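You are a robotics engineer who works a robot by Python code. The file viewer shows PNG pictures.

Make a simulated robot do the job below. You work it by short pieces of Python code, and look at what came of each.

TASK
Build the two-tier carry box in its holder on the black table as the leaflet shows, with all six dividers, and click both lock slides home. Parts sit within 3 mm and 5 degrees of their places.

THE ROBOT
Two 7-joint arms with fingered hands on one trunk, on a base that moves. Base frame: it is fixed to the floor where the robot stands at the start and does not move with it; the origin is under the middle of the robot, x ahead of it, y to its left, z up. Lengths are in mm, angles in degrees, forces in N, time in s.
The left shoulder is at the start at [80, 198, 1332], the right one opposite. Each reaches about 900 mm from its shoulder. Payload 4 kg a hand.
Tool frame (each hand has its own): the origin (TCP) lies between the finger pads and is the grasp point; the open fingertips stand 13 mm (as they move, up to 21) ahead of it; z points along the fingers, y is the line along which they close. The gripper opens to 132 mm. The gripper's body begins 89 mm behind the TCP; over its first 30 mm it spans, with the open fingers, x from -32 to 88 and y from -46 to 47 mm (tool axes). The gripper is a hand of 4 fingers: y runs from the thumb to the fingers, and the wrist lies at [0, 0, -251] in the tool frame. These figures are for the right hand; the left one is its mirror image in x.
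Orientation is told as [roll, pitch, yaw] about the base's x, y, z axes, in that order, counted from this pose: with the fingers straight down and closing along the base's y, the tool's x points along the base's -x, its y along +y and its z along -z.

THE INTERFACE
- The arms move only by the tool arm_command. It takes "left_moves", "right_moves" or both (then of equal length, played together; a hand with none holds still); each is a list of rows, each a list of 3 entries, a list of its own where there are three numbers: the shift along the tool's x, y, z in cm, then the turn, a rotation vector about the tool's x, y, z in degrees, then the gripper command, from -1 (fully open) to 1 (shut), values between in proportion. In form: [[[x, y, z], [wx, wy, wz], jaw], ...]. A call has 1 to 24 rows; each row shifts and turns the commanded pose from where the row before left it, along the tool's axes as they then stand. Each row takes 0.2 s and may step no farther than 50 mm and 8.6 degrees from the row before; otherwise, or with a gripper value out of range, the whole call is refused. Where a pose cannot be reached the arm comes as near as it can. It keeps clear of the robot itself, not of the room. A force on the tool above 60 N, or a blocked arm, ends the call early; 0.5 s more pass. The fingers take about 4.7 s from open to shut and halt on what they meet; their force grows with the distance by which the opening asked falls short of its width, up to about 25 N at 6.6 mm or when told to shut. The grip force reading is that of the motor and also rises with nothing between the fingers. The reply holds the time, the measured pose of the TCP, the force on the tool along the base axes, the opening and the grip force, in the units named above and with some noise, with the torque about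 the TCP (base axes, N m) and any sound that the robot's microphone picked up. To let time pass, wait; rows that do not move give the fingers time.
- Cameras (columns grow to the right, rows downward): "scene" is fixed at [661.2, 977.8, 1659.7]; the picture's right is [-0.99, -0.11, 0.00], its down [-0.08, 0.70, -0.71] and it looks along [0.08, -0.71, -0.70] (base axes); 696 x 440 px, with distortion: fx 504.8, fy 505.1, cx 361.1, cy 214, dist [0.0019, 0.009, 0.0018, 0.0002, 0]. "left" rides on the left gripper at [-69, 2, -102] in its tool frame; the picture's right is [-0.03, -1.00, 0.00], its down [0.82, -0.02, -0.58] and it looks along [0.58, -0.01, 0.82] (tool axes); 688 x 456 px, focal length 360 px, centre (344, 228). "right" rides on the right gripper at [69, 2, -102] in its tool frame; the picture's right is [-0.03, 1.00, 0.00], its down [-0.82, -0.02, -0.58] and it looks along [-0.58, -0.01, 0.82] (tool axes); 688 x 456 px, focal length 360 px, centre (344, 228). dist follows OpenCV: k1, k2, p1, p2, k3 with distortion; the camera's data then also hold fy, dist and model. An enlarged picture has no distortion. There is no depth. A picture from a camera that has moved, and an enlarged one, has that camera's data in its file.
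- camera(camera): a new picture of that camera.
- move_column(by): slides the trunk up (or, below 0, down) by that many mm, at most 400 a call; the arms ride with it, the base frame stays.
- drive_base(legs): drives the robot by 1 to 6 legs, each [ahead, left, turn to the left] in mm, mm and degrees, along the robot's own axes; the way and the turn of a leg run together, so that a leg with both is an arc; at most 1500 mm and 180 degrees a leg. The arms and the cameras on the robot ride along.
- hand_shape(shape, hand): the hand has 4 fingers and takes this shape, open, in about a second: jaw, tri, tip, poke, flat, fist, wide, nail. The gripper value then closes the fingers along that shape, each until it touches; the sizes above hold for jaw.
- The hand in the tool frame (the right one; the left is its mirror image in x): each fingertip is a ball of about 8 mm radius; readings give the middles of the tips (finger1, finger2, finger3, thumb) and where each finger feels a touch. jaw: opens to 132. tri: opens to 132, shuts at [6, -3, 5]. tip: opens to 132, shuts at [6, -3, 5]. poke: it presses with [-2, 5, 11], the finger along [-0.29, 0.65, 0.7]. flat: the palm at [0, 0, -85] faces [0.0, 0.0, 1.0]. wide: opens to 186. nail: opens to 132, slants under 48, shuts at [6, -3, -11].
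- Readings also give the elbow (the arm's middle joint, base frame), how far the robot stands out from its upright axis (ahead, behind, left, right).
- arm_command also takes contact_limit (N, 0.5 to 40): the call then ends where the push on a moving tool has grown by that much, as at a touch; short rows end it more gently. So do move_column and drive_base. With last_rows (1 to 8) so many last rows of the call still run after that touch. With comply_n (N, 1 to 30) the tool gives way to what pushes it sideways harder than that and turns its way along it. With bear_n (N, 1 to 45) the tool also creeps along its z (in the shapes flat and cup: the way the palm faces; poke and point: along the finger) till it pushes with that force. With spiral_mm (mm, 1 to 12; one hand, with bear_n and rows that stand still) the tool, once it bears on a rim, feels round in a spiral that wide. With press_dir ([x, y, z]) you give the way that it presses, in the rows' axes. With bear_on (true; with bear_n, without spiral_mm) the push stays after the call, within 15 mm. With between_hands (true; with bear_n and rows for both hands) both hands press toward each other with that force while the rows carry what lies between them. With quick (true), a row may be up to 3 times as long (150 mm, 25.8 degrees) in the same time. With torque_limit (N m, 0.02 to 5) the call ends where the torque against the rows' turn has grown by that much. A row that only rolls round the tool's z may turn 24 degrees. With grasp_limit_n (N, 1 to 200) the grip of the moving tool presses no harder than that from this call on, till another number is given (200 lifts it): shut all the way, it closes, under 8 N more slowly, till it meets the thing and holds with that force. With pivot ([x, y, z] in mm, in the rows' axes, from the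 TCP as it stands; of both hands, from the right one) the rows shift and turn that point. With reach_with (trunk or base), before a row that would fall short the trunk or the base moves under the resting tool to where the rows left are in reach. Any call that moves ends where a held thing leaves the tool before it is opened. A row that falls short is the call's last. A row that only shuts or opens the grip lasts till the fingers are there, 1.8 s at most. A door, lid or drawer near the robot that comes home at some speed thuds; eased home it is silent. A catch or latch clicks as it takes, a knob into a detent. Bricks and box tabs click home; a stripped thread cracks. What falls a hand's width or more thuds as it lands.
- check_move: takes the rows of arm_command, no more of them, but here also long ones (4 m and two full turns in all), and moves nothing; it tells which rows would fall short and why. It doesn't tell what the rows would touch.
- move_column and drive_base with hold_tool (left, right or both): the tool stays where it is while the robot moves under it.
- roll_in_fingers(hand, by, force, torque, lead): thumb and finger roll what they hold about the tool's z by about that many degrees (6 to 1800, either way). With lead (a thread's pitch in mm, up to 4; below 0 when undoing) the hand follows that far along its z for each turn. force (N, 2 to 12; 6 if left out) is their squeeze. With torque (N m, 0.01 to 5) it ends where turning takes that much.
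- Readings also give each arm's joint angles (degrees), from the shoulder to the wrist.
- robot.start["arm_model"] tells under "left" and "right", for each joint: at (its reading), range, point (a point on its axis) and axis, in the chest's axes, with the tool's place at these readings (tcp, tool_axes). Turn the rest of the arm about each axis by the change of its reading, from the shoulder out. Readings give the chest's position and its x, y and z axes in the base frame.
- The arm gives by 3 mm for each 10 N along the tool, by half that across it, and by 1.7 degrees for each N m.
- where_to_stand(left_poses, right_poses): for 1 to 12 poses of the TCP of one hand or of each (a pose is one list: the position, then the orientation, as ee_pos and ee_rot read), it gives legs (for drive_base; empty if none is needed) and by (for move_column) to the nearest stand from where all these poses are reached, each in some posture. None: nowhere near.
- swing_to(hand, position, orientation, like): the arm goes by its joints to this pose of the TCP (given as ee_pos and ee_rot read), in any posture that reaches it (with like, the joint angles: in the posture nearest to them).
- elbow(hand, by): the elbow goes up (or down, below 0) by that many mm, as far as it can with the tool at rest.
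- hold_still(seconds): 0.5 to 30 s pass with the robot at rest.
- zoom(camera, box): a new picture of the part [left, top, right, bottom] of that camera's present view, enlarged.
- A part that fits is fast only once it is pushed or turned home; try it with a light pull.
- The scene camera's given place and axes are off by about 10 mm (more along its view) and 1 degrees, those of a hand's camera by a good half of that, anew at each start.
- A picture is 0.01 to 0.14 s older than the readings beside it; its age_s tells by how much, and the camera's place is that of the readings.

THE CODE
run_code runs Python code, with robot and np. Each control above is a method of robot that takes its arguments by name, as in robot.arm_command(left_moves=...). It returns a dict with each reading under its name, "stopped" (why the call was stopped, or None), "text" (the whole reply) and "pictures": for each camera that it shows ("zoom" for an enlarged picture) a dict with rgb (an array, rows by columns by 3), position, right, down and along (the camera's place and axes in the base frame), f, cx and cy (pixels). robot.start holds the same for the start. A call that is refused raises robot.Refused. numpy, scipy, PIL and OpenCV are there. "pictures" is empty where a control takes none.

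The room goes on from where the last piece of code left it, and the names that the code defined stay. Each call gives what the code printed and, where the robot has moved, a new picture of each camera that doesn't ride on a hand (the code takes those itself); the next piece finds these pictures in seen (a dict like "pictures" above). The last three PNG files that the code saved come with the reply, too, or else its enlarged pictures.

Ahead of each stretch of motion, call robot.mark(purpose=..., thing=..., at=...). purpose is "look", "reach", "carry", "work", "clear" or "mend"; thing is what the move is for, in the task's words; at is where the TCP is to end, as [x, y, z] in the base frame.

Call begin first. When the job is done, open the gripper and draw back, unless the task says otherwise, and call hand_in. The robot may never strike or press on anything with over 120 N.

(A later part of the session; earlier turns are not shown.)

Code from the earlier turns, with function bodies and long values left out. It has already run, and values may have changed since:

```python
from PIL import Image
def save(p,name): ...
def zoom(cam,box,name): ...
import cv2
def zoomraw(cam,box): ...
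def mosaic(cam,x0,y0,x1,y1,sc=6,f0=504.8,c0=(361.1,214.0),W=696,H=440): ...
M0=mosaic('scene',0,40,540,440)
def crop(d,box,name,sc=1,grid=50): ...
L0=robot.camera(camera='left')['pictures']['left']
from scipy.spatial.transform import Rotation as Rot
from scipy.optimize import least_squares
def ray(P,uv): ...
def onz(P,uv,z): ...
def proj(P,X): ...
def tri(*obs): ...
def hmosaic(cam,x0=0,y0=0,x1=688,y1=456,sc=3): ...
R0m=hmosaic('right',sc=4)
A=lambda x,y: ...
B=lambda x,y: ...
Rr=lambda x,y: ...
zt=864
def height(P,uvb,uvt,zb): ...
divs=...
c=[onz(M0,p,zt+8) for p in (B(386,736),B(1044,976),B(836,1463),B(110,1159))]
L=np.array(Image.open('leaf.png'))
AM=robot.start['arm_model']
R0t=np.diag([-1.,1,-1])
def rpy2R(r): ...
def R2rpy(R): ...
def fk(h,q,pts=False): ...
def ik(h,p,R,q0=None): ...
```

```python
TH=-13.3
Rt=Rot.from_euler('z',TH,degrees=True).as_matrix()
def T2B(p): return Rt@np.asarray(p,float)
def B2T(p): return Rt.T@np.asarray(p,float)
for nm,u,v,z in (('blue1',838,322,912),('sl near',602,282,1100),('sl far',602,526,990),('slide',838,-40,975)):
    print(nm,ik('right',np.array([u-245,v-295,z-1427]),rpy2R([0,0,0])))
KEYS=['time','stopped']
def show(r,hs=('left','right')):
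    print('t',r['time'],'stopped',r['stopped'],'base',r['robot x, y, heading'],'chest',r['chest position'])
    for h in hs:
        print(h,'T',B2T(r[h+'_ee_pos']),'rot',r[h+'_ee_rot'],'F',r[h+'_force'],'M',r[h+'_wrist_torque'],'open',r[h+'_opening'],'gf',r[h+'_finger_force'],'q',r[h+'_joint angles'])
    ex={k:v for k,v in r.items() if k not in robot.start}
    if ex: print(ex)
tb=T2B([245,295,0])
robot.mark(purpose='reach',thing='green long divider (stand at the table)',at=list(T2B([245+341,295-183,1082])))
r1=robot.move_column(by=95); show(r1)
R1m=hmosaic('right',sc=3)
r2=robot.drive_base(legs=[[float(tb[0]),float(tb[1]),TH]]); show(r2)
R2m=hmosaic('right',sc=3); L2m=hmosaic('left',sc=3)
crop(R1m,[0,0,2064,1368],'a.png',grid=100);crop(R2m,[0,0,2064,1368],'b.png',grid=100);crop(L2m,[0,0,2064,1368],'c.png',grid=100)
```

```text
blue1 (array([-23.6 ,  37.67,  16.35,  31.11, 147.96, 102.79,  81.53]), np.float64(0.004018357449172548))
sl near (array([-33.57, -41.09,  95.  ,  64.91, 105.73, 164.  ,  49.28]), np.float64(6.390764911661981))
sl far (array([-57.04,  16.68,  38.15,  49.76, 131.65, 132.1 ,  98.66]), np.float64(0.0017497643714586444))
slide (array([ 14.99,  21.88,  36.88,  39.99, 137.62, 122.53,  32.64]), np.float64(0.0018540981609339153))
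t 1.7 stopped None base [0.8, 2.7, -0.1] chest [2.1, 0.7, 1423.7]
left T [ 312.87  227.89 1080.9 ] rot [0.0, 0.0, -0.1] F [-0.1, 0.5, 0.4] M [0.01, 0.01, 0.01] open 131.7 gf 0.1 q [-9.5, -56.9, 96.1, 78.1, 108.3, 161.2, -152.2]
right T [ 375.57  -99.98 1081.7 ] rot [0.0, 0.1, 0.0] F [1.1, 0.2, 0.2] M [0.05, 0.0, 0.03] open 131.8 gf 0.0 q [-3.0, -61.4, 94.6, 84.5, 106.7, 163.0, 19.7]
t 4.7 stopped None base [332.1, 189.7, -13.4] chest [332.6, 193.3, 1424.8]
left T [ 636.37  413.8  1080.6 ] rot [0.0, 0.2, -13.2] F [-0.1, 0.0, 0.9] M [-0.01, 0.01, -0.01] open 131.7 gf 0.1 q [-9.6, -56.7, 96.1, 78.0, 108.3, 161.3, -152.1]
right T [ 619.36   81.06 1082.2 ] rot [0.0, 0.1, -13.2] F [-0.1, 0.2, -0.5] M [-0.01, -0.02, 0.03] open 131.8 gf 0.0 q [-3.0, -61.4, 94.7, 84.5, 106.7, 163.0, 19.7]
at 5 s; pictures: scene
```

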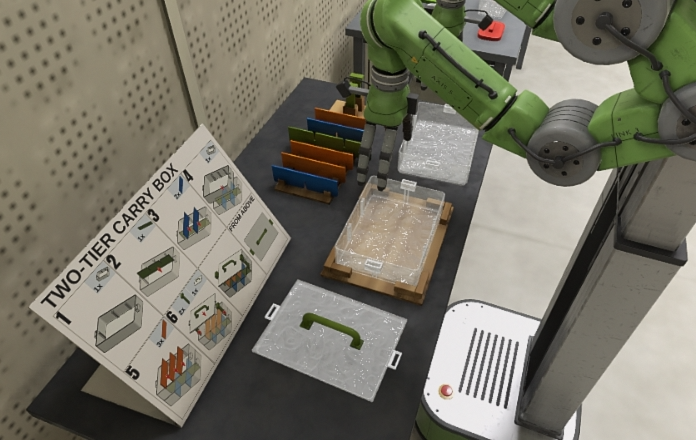

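View /workdir/runs/start0/a.png

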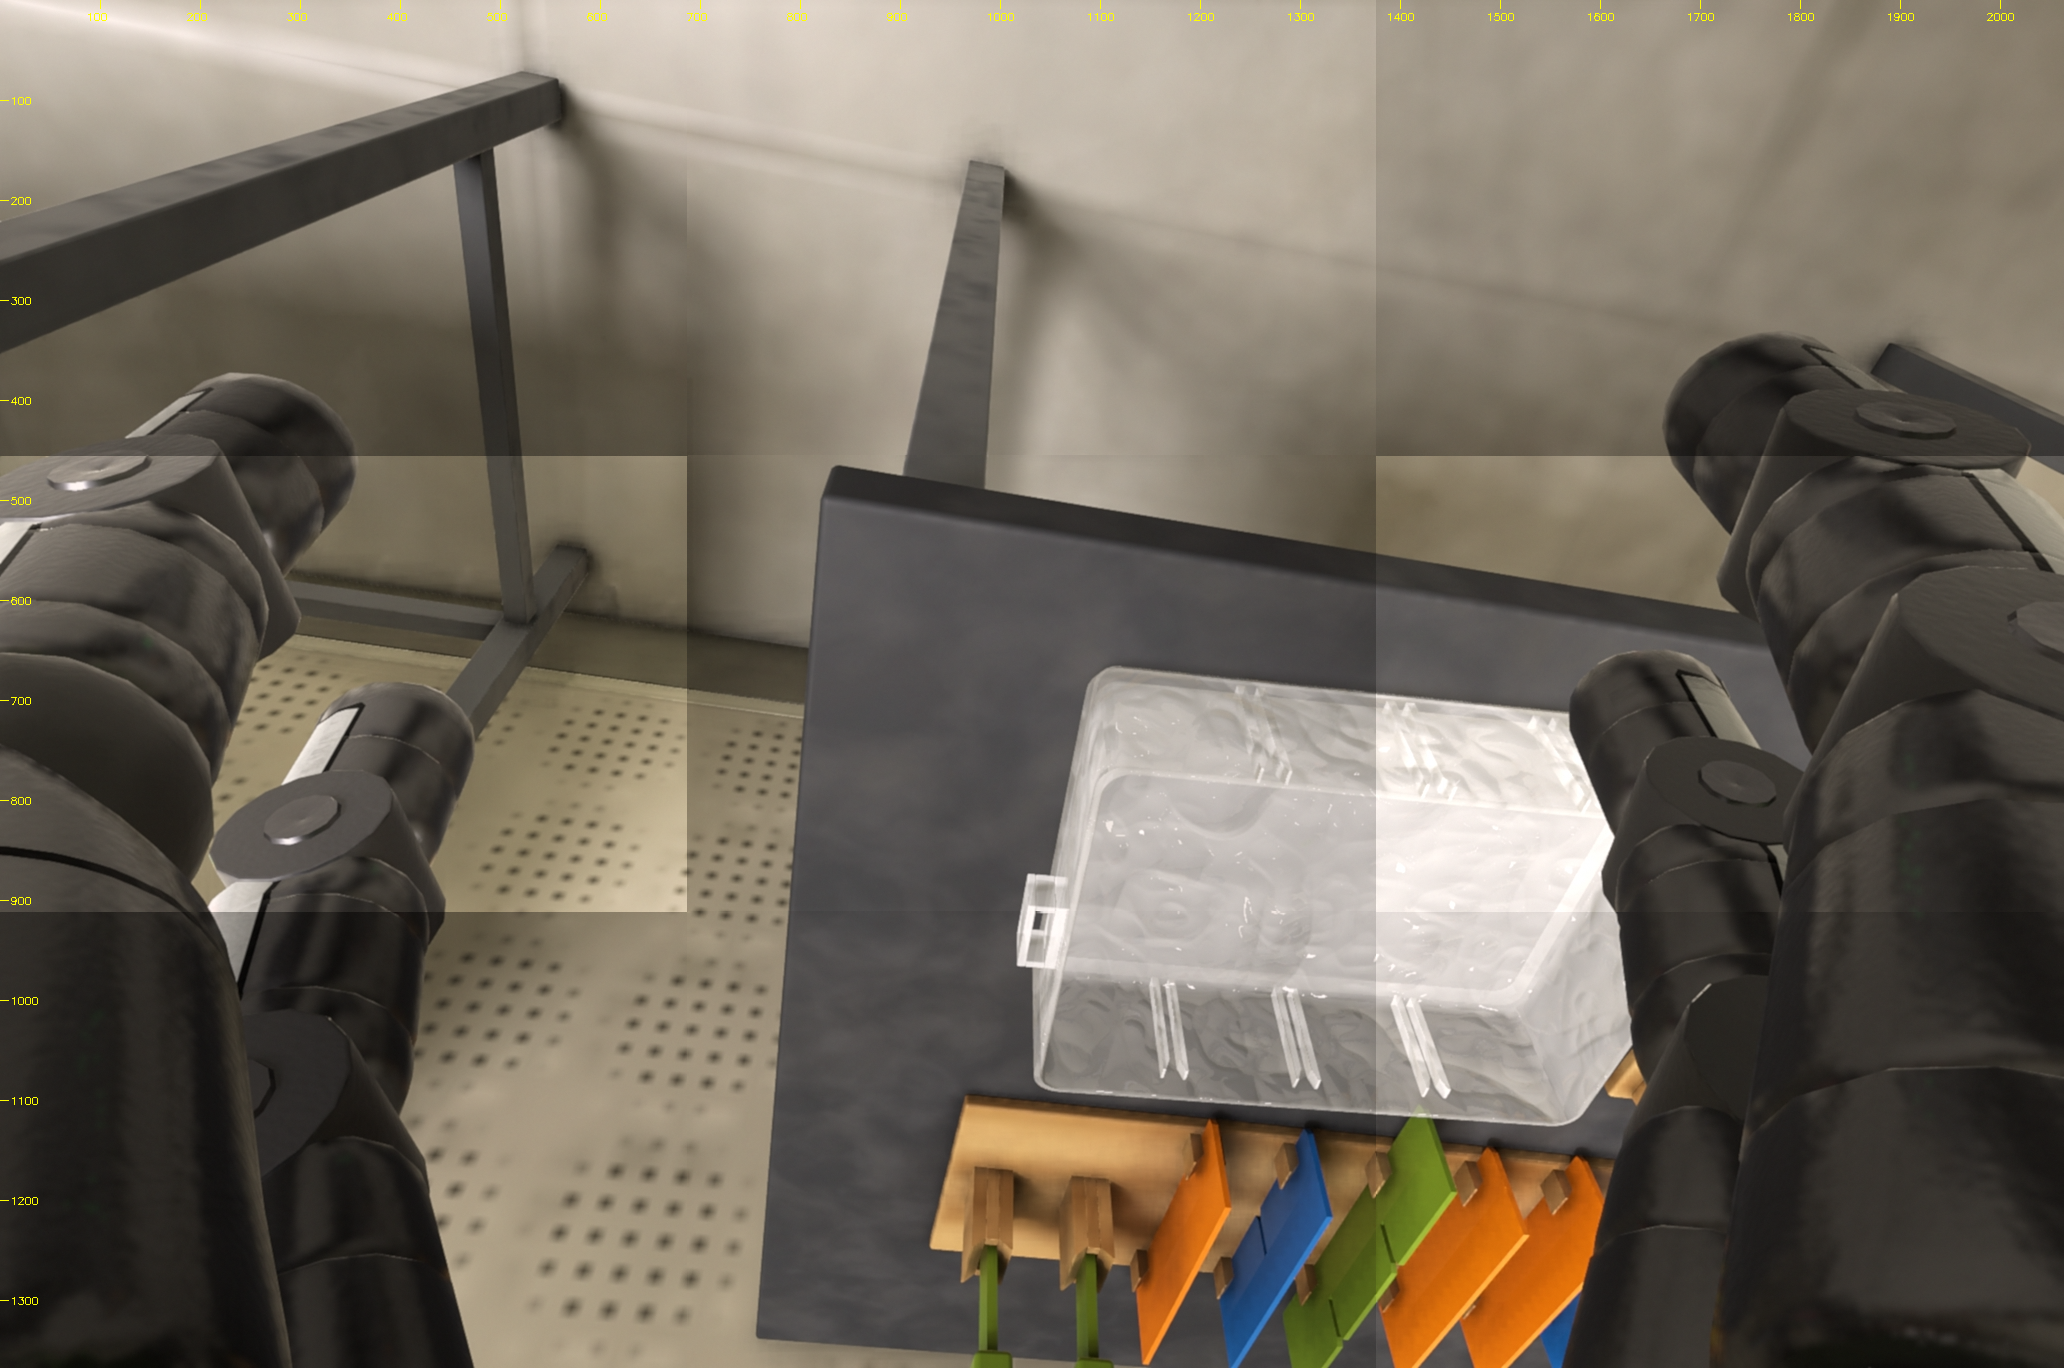

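View /workdir/runs/start0/b.png

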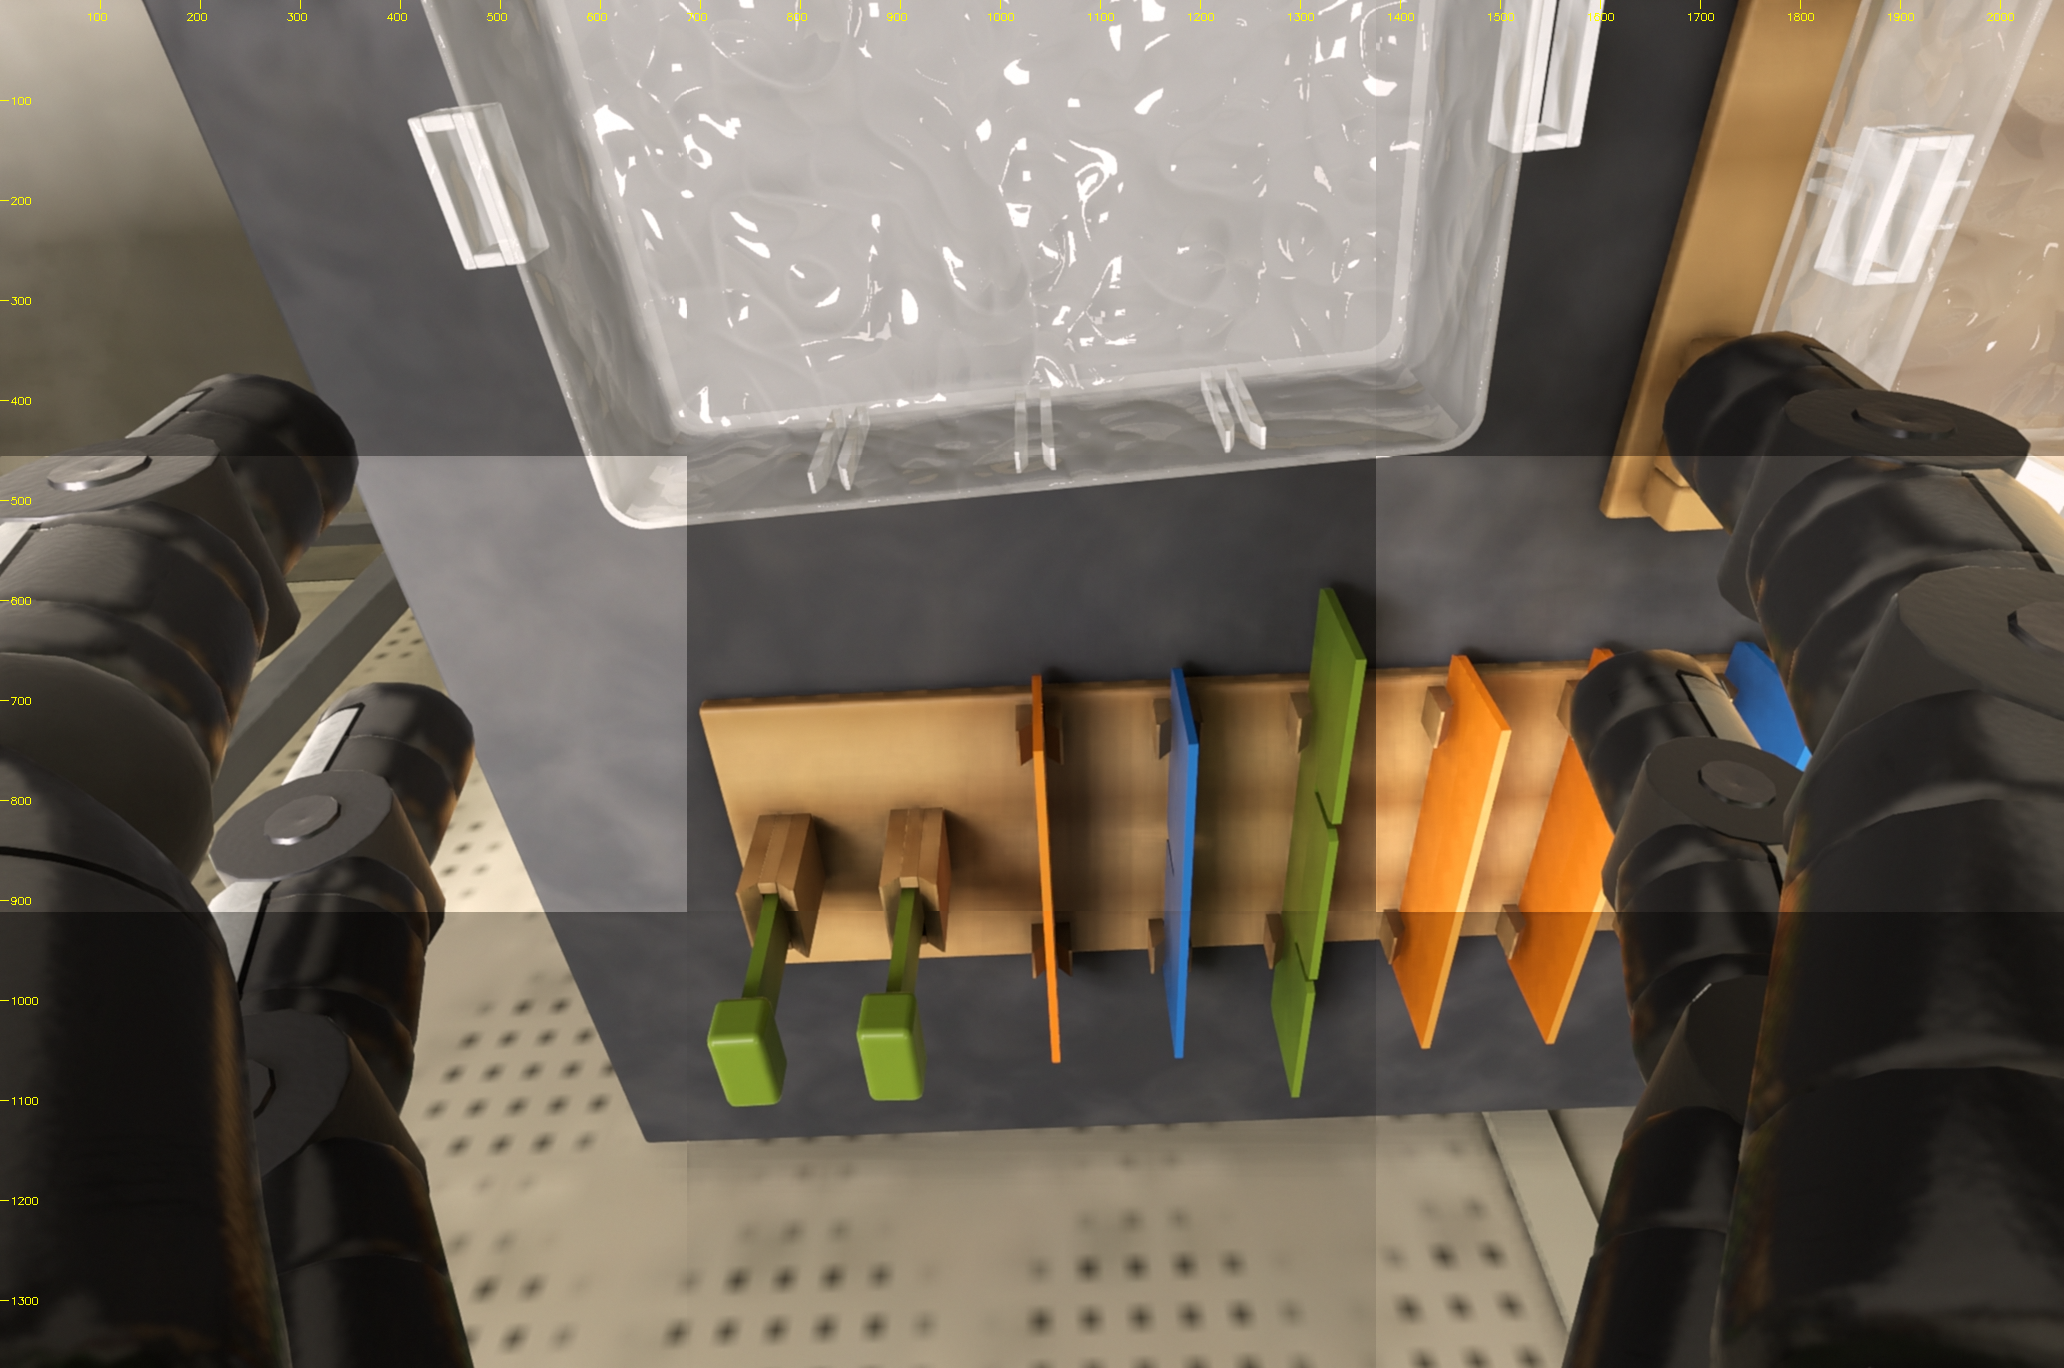

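View /workdir/runs/start0/c.png

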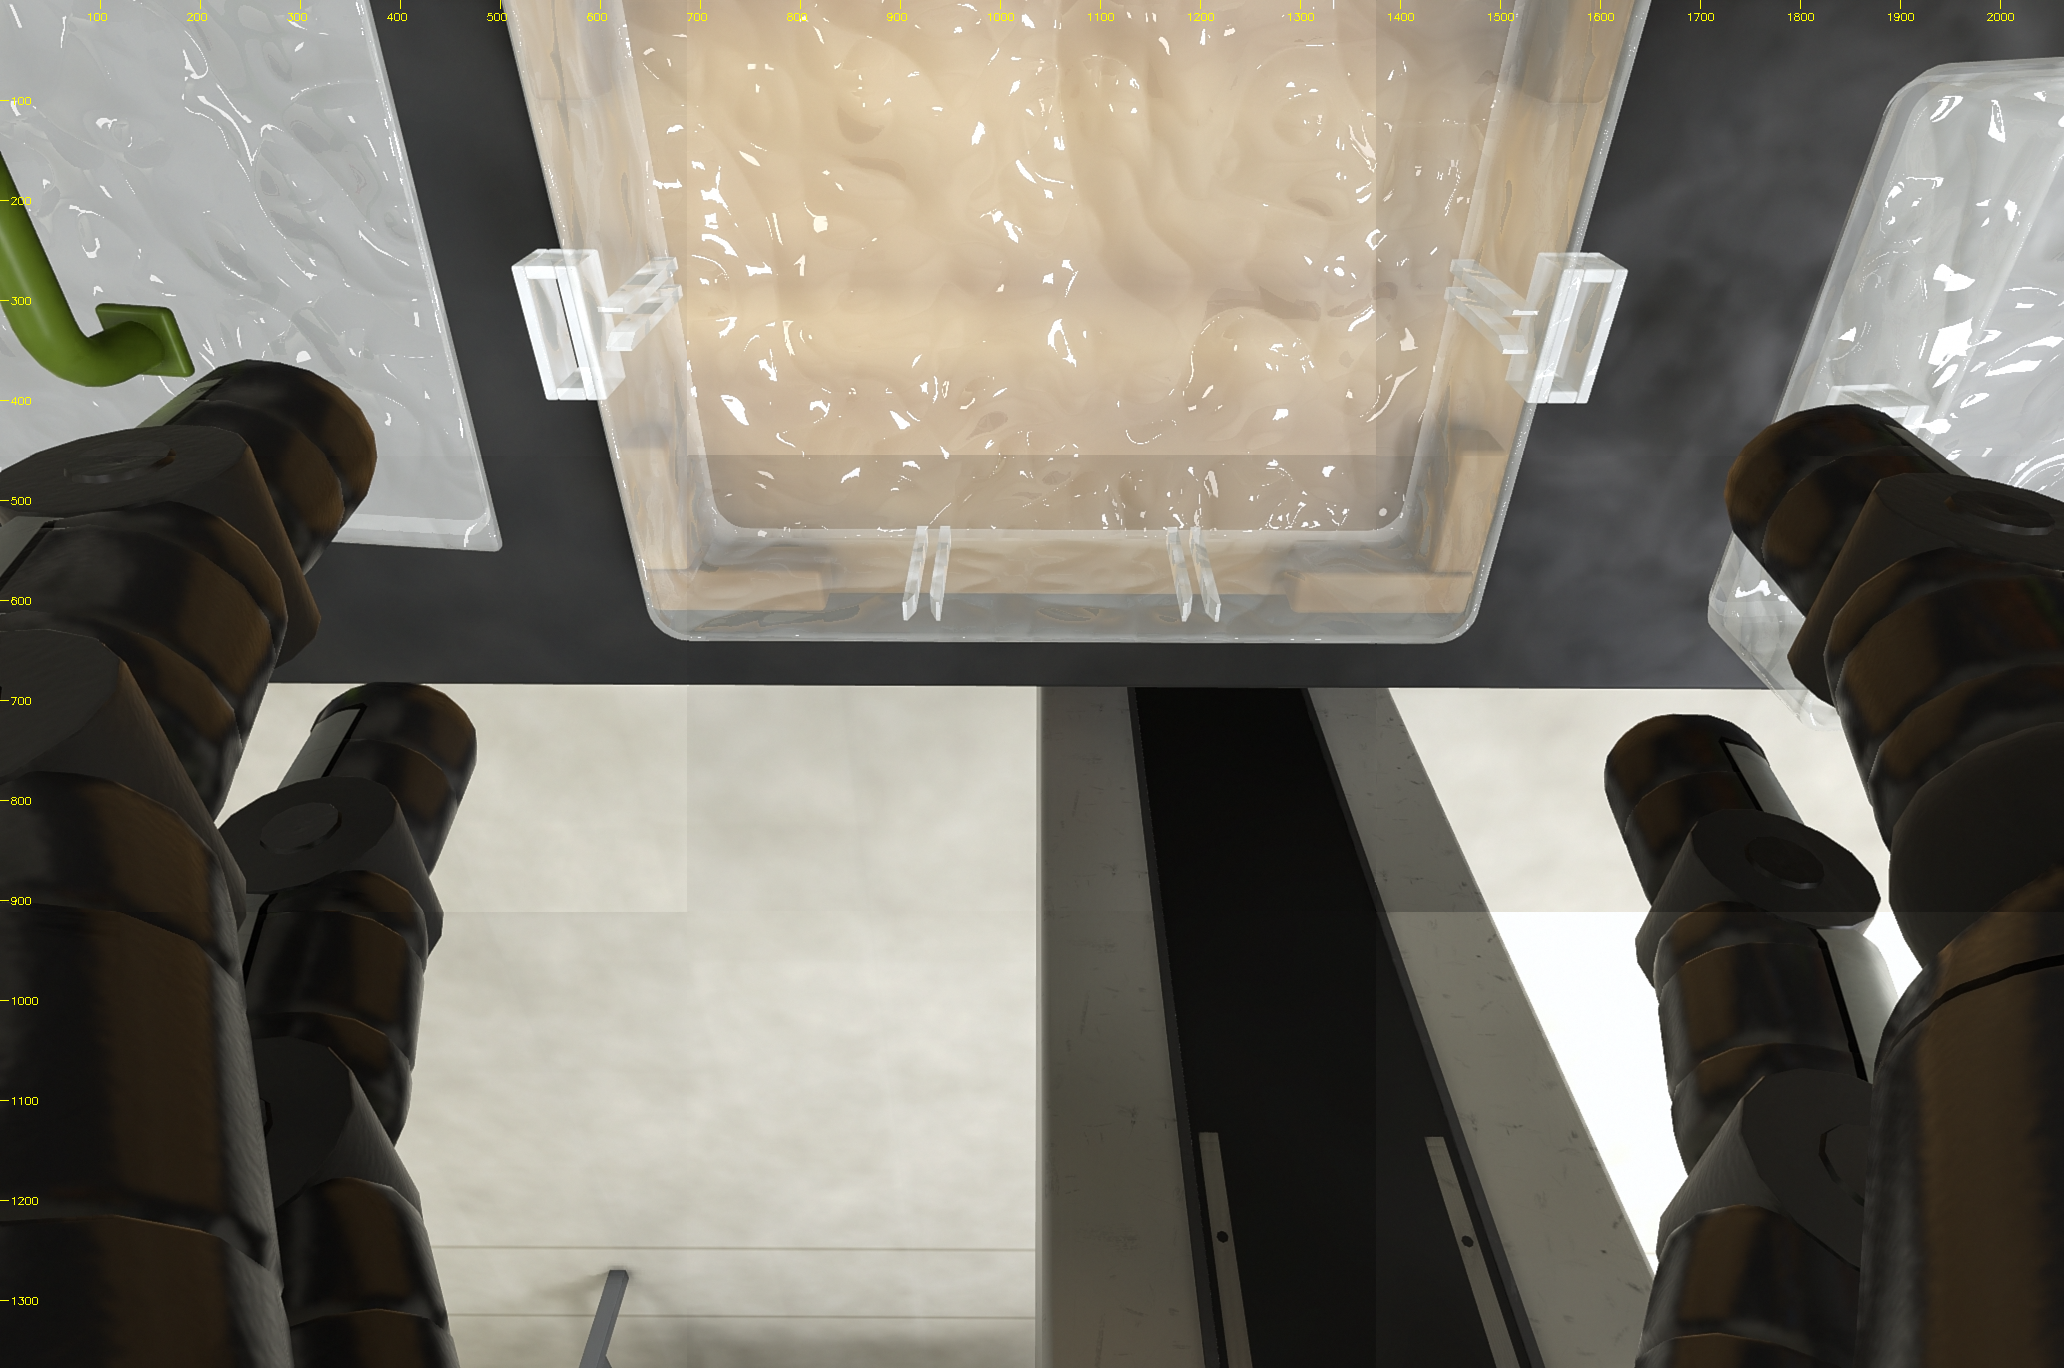

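```python
print(r2['text'])
def tool(r,h): return np.array(r[h+'_ee_pos']),rpy2R(r[h+'_ee_rot'])
def camR(P): 
    M=np.stack([P['right'],P['down'],P['along']],1); U,_,V=np.linalg.svd(M); return U@V
for P,r,h in ((R0m,robot.start,'right'),(R1m,r1,'right'),(R2m,r2,'right'),(L2m,r2,'left'),(L0,robot.start,'left')):
    p,R=tool(r,h); print(h,R.T@(P['position']-p),np.round((R.T@camR(P)).T.ravel()*1000,1))
def sphere_outline(P,c,rad,n=60):
    v=c-P['position'];d=np.linalg.norm(v);v/=d;a=np.cross(v,[0.3,0.2,1]);a/=np.linalg.norm(a);b=np.cross(v,a);t=np.linspace(0,2*np.pi,n)
    al=np.arcsin(rad/d)
    return proj(P,P['position']+100*(np.cos(al)*v+np.sin(al)*(np.outer(np.cos(t),a)+np.outer(np.sin(t),b))))
def patches(P,items,name,half=60,sc=4,cols=4,draw=None):
    tiles=[]
    for lab,uv in items:
        M=np.array([[sc,0,(half-uv[0])*sc],[0,sc,(half-uv[1])*sc]],float)
        im=cv2.warpAffine(P['rgb'],M,(int(2*half*sc),)*2,flags=cv2.INTER_CUBIC)
        c=int(half*sc)
        for d in ((1,0),(-1,0),(0,1),(0,-1)): cv2.line(im,(c+d[0]*4,c+d[1]*4),(c+d[0]*12,c+d[1]*12),(255,0,255),1)
        if draw is not None:
            for q in draw:
                for x,y in q: cv2.circle(im,(int((x-uv[0]+half)*sc),int((y-uv[1]+half)*sc)),1,(255,0,0),-1)
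        cv2.putText(im,str(lab),(3,14),0,0.5,(255,255,0),1); tiles.append(im)
    while len(tiles)%cols: tiles.append(tiles[0]*0)
    out=np.vstack([np.hstack(tiles[i:i+cols]) for i in range(0,len(tiles),cols)])
    if name: Image.fromarray(out).save(name)
    return out
TIPS=np.array([[18,74,5],[-18,74,5],[-18,-74,5],[18,-74,5.]])
o=[]
for P,r,h in ((R1m,r1,'right'),(R2m,r2,'right'),(L2m,r2,'left')):
    p,R=tool(r,h); C=[p+R@t for t in TIPS]
    o.append(patches(P,[(i,proj(P,c)) for i,c in enumerate(C)],None,half=150,sc=1.5,draw=[sphere_outline(P,c,8) for c in C]))
    print([proj(P,c) for c in C])
Image.fromarray(np.vstack(o)).save('a.png')
```

```text
time: 4.7
left_ee_pos: [714.5, 256.3, 1080.6]
left_ee_rot: [0.0, 0.2, -13.2]
left_force: [-0.1, 0.0, 0.9]
left_wrist_torque: [-0.01, 0.01, -0.01]
left_opening: 131.7
left_finger_force: 0.1
left_shape: jaw
left_fingertips: [[-18.8, 74.0, 4.9], [18.5, 74.5, 4.8], [18.1, -74.0, 6.0], [-18.7, -74.2, 4.9]]
left_joint angles: [-9.6, -56.7, 96.1, 78.0, 108.3, 161.3, -152.1]
left_elbow: [446.4, 369.0, 1227.0]
right_ee_pos: [621.4, -63.6, 1082.2]
right_ee_rot: [0.0, 0.1, -13.2]
right_force: [-0.1, 0.2, -0.5]
right_wrist_torque: [-0.01, -0.02, 0.03]
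right_opening: 131.8
right_finger_force: 0.0
right_shape: jaw
right_fingertips: [[18.5, 74.6, 5.2], [-17.5, 75.2, 4.6], [-18.5, -74.2, 5.0], [17.2, -73.5, 5.5]]
right_joint angles: [-3.0, -61.4, 94.7, 84.5, 106.7, 163.0, 19.7]
right_elbow: [339.0, -13.2, 1222.6]
trunk travel left (down, up): [-834.0, 6.0]
robot x, y, heading: [332.1, 189.7, -13.4]
stands out: [454.0, 275.0, 283.0, 275.0]
chest position: [332.6, 193.3, 1424.8]
chest axes: [[0.9735, -0.2289, -0.0018], [0.2289, 0.9735, -0.0006], [0.0019, 0.0002, 1.0]]
right [  68.7    2.2 -100.8] [ -24.4  999.7    0.  -816.9  -19.9 -576.4 -576.2  -14.1  817.2]
right [  69.68    2.5  -101.98] [ -25.5  999.7   -1.2 -816.2  -21.5 -577.4 -577.2  -13.7  816.5]
right [  69.12    3.14 -101.38] [ -26.7  999.6    1.  -816.6  -21.3 -576.8 -576.6  -16.2  816.9]
left [ -67.64    3.93 -102.84] [ -23.7 -999.7   -1.8  816.8  -18.3 -576.6  576.4  -15.1  817. ]
left [ -68.97    2.92 -101.88] [ -25.3 -999.7   -0.9  814.8  -20.1 -579.4  579.2  -15.4  815. ]
[array([1707.37,  487.71]), array([1612.15,  749.15]), array([454.15, 772.93]), array([344.2 , 520.14])]
[array([1709.69,  485.99]), array([1613.9 ,  749.72]), array([449.13, 773.13]), array([337.44, 518.91])]
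[array([459.83, 735.43]), array([365.14, 470.07]), array([1733.17,  499.  ]), array([1621.58,  755.76])]
at 5 s; pictures: a.png
```

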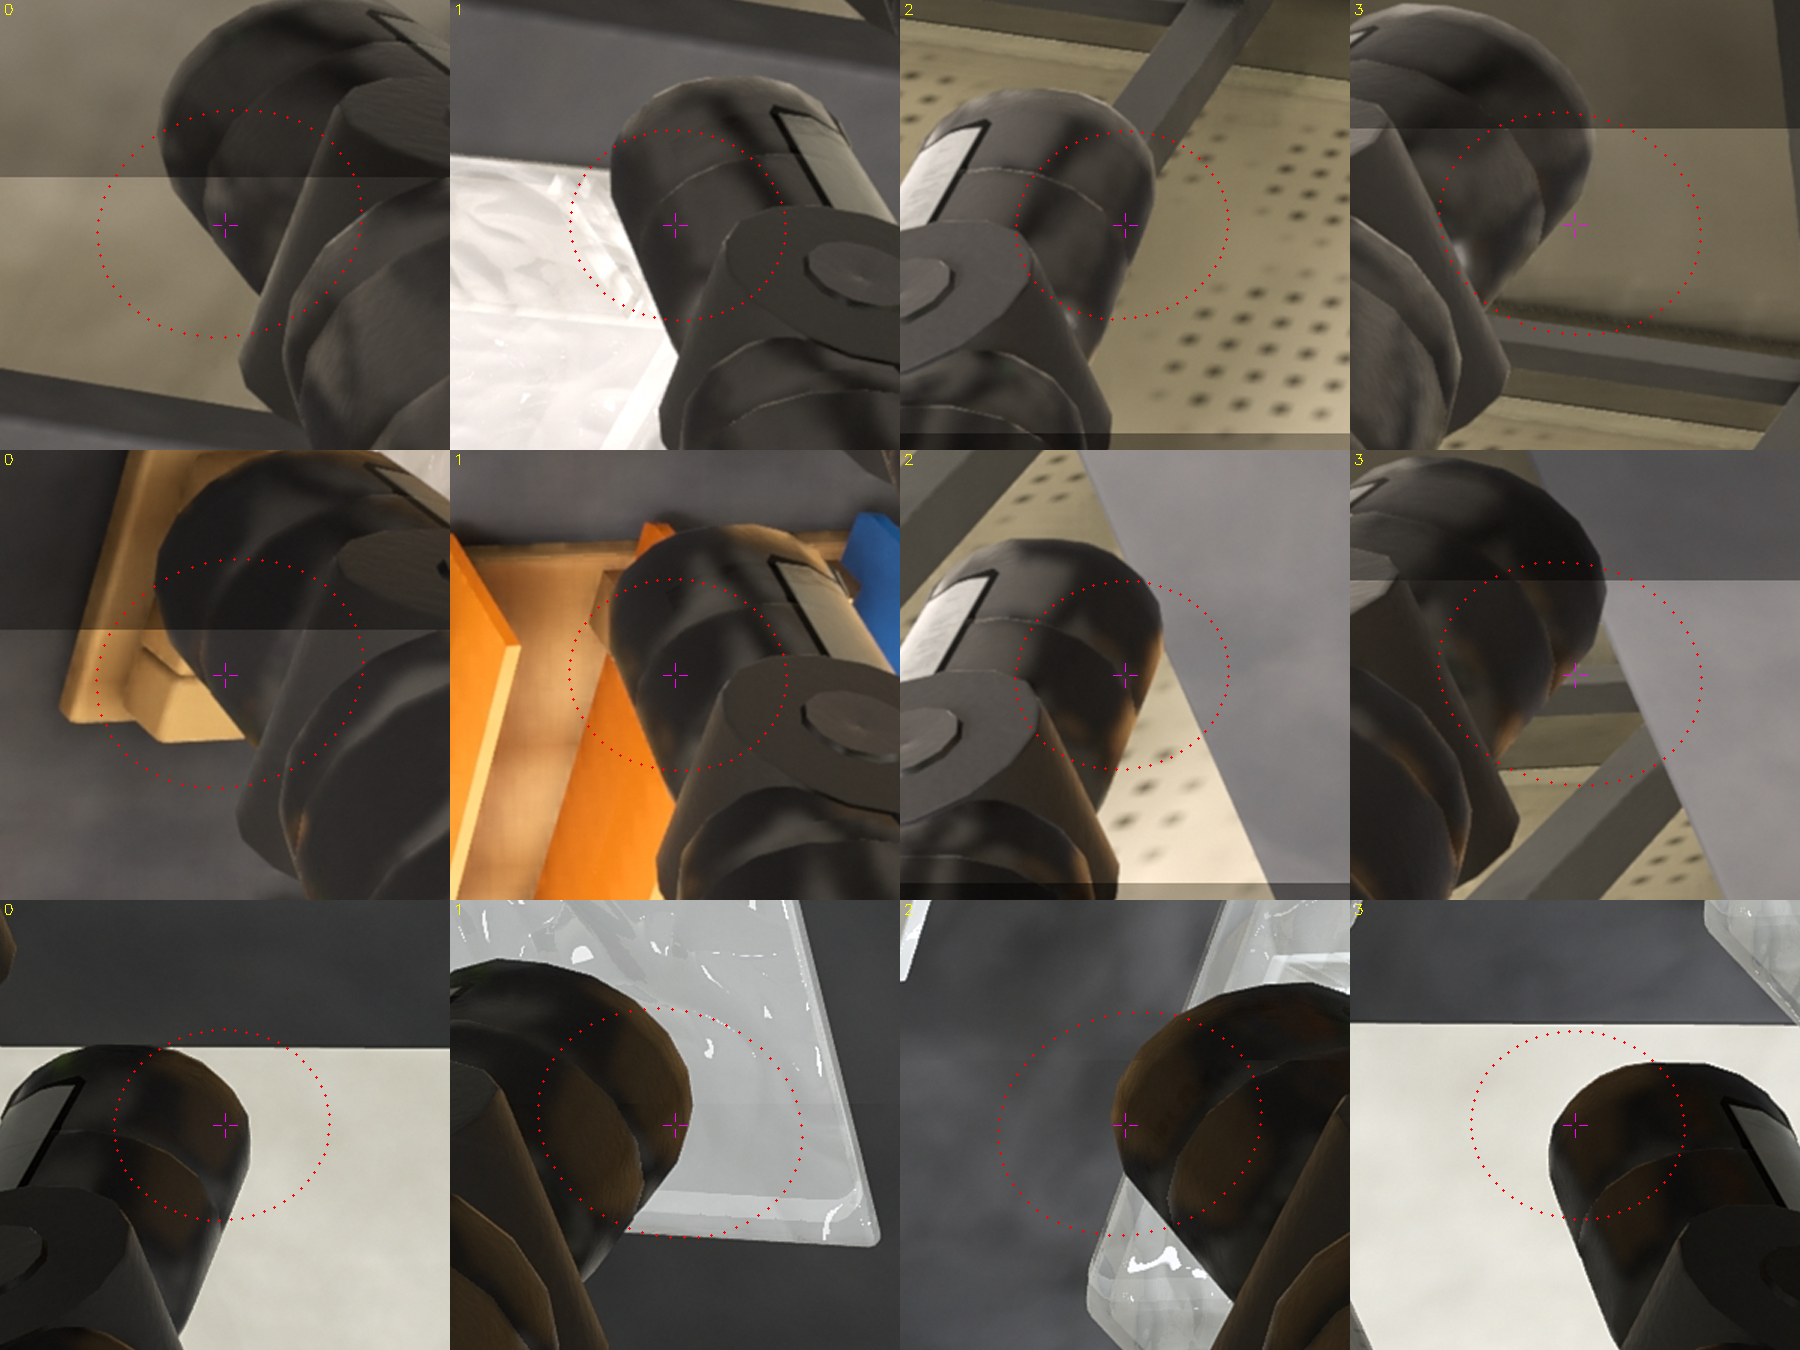

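```python
VIEWS={}
def addview(name,P,cam,r=None,pre=False):
    VIEWS[name]=dict(P=P,cam=cam,r=r,pre=pre,obs={})
    return VIEWS[name]['obs']
addview('M0',M0,'scene').update({'tab_nr':A(1501,357),'tab_fr':A(326,123),
 'b1_f':A(131,652),'b1_n':A(525,747),'o1_f':A(189,576),'o1_n':A(572,665),'o2_f':A(243,503),'o2_n':A(617,588),'g_f':A(229,420),'g_n':A(730,531),'b2_f':A(343,370),'b2_n':A(700,446),'o3_f':A(389,307),'o3_n':A(738,382),
 'UR_n':A(1242,292),'UR_f':A(1168,283),'UL_f':A(1053,642),'UL_n':A(1134,657),'LR_f':(2416.8,834.4),'LR_n':(2499.6,854),'LL_f':B(787,645),'LL_n':B(882,670),'rack_nr':A(797,317),'rack_fr':A(521,259)})
addview('R0',R0m,'right',robot.start,True).update({'tab_nr':Rr(73,124),'rack_nr':Rr(327,982),'UR_n':Rr(421,792),'UR_f':Rr(407,873)})
addview('R1',R1m,'right',r1,True).update({'tab_nr':(822,497),'tab_fr':(757,1337),'o3_n':(1228,1208),'o3_f':(1146,1364),'b2_n':(1330,1217),'g_n':(1454,1191),'o2_n':(1526,1237),'UR_n':(1028,906),'UR_f':(1017,965),'rack_nr':(965,1103),'rack_fr':(930,1247)})
addview('R2',R2m,'right',r2).update({'tab_fr':(647,1141),'o3_n':(1038,751),'o3_f':(1056,1062),'b2_n':(1193,744),'b2_f':(1179,1057),'g_n':(1360,659),'g_f':(1296,1097),'o2_n':(1505,729),'o2_f':(1426,1048),'o1_f':(1551,1043),'UR_n':(408,120),'UR_f':(466,269),'UL_f':(1580,146),'LR_n':(1903,137),'LR_f':(1853,284),'rack_nr':(700,712),
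 'pin0':(1906,415),'pin1':(1738,783),'pin2':(301,819),'pin3':(98,470)})
addview('L2',L2m,'left',r2).update({'LL_f':(512,267),'LL_n':(547,399),'LR_f':(1628,270),'LR_n':(1588,403),'pin0':(118,462),'pin1':(300,827),'pin2':(1785,863),'pin3':(2000,508)})
def chk(v,name,half=25,sc=5,cols=7): return patches(VIEWS[v]['P'],list(VIEWS[v]['obs'].items()),name,half,sc,cols)
chk('M0','a.png');Image.fromarray(np.vstack([chk('R0',None),chk('R1',None),chk('L2',None)])).save('b.png');chk('R2','c.png')
```

```text
at 5 s; pictures: a.png, b.png, c.png
```

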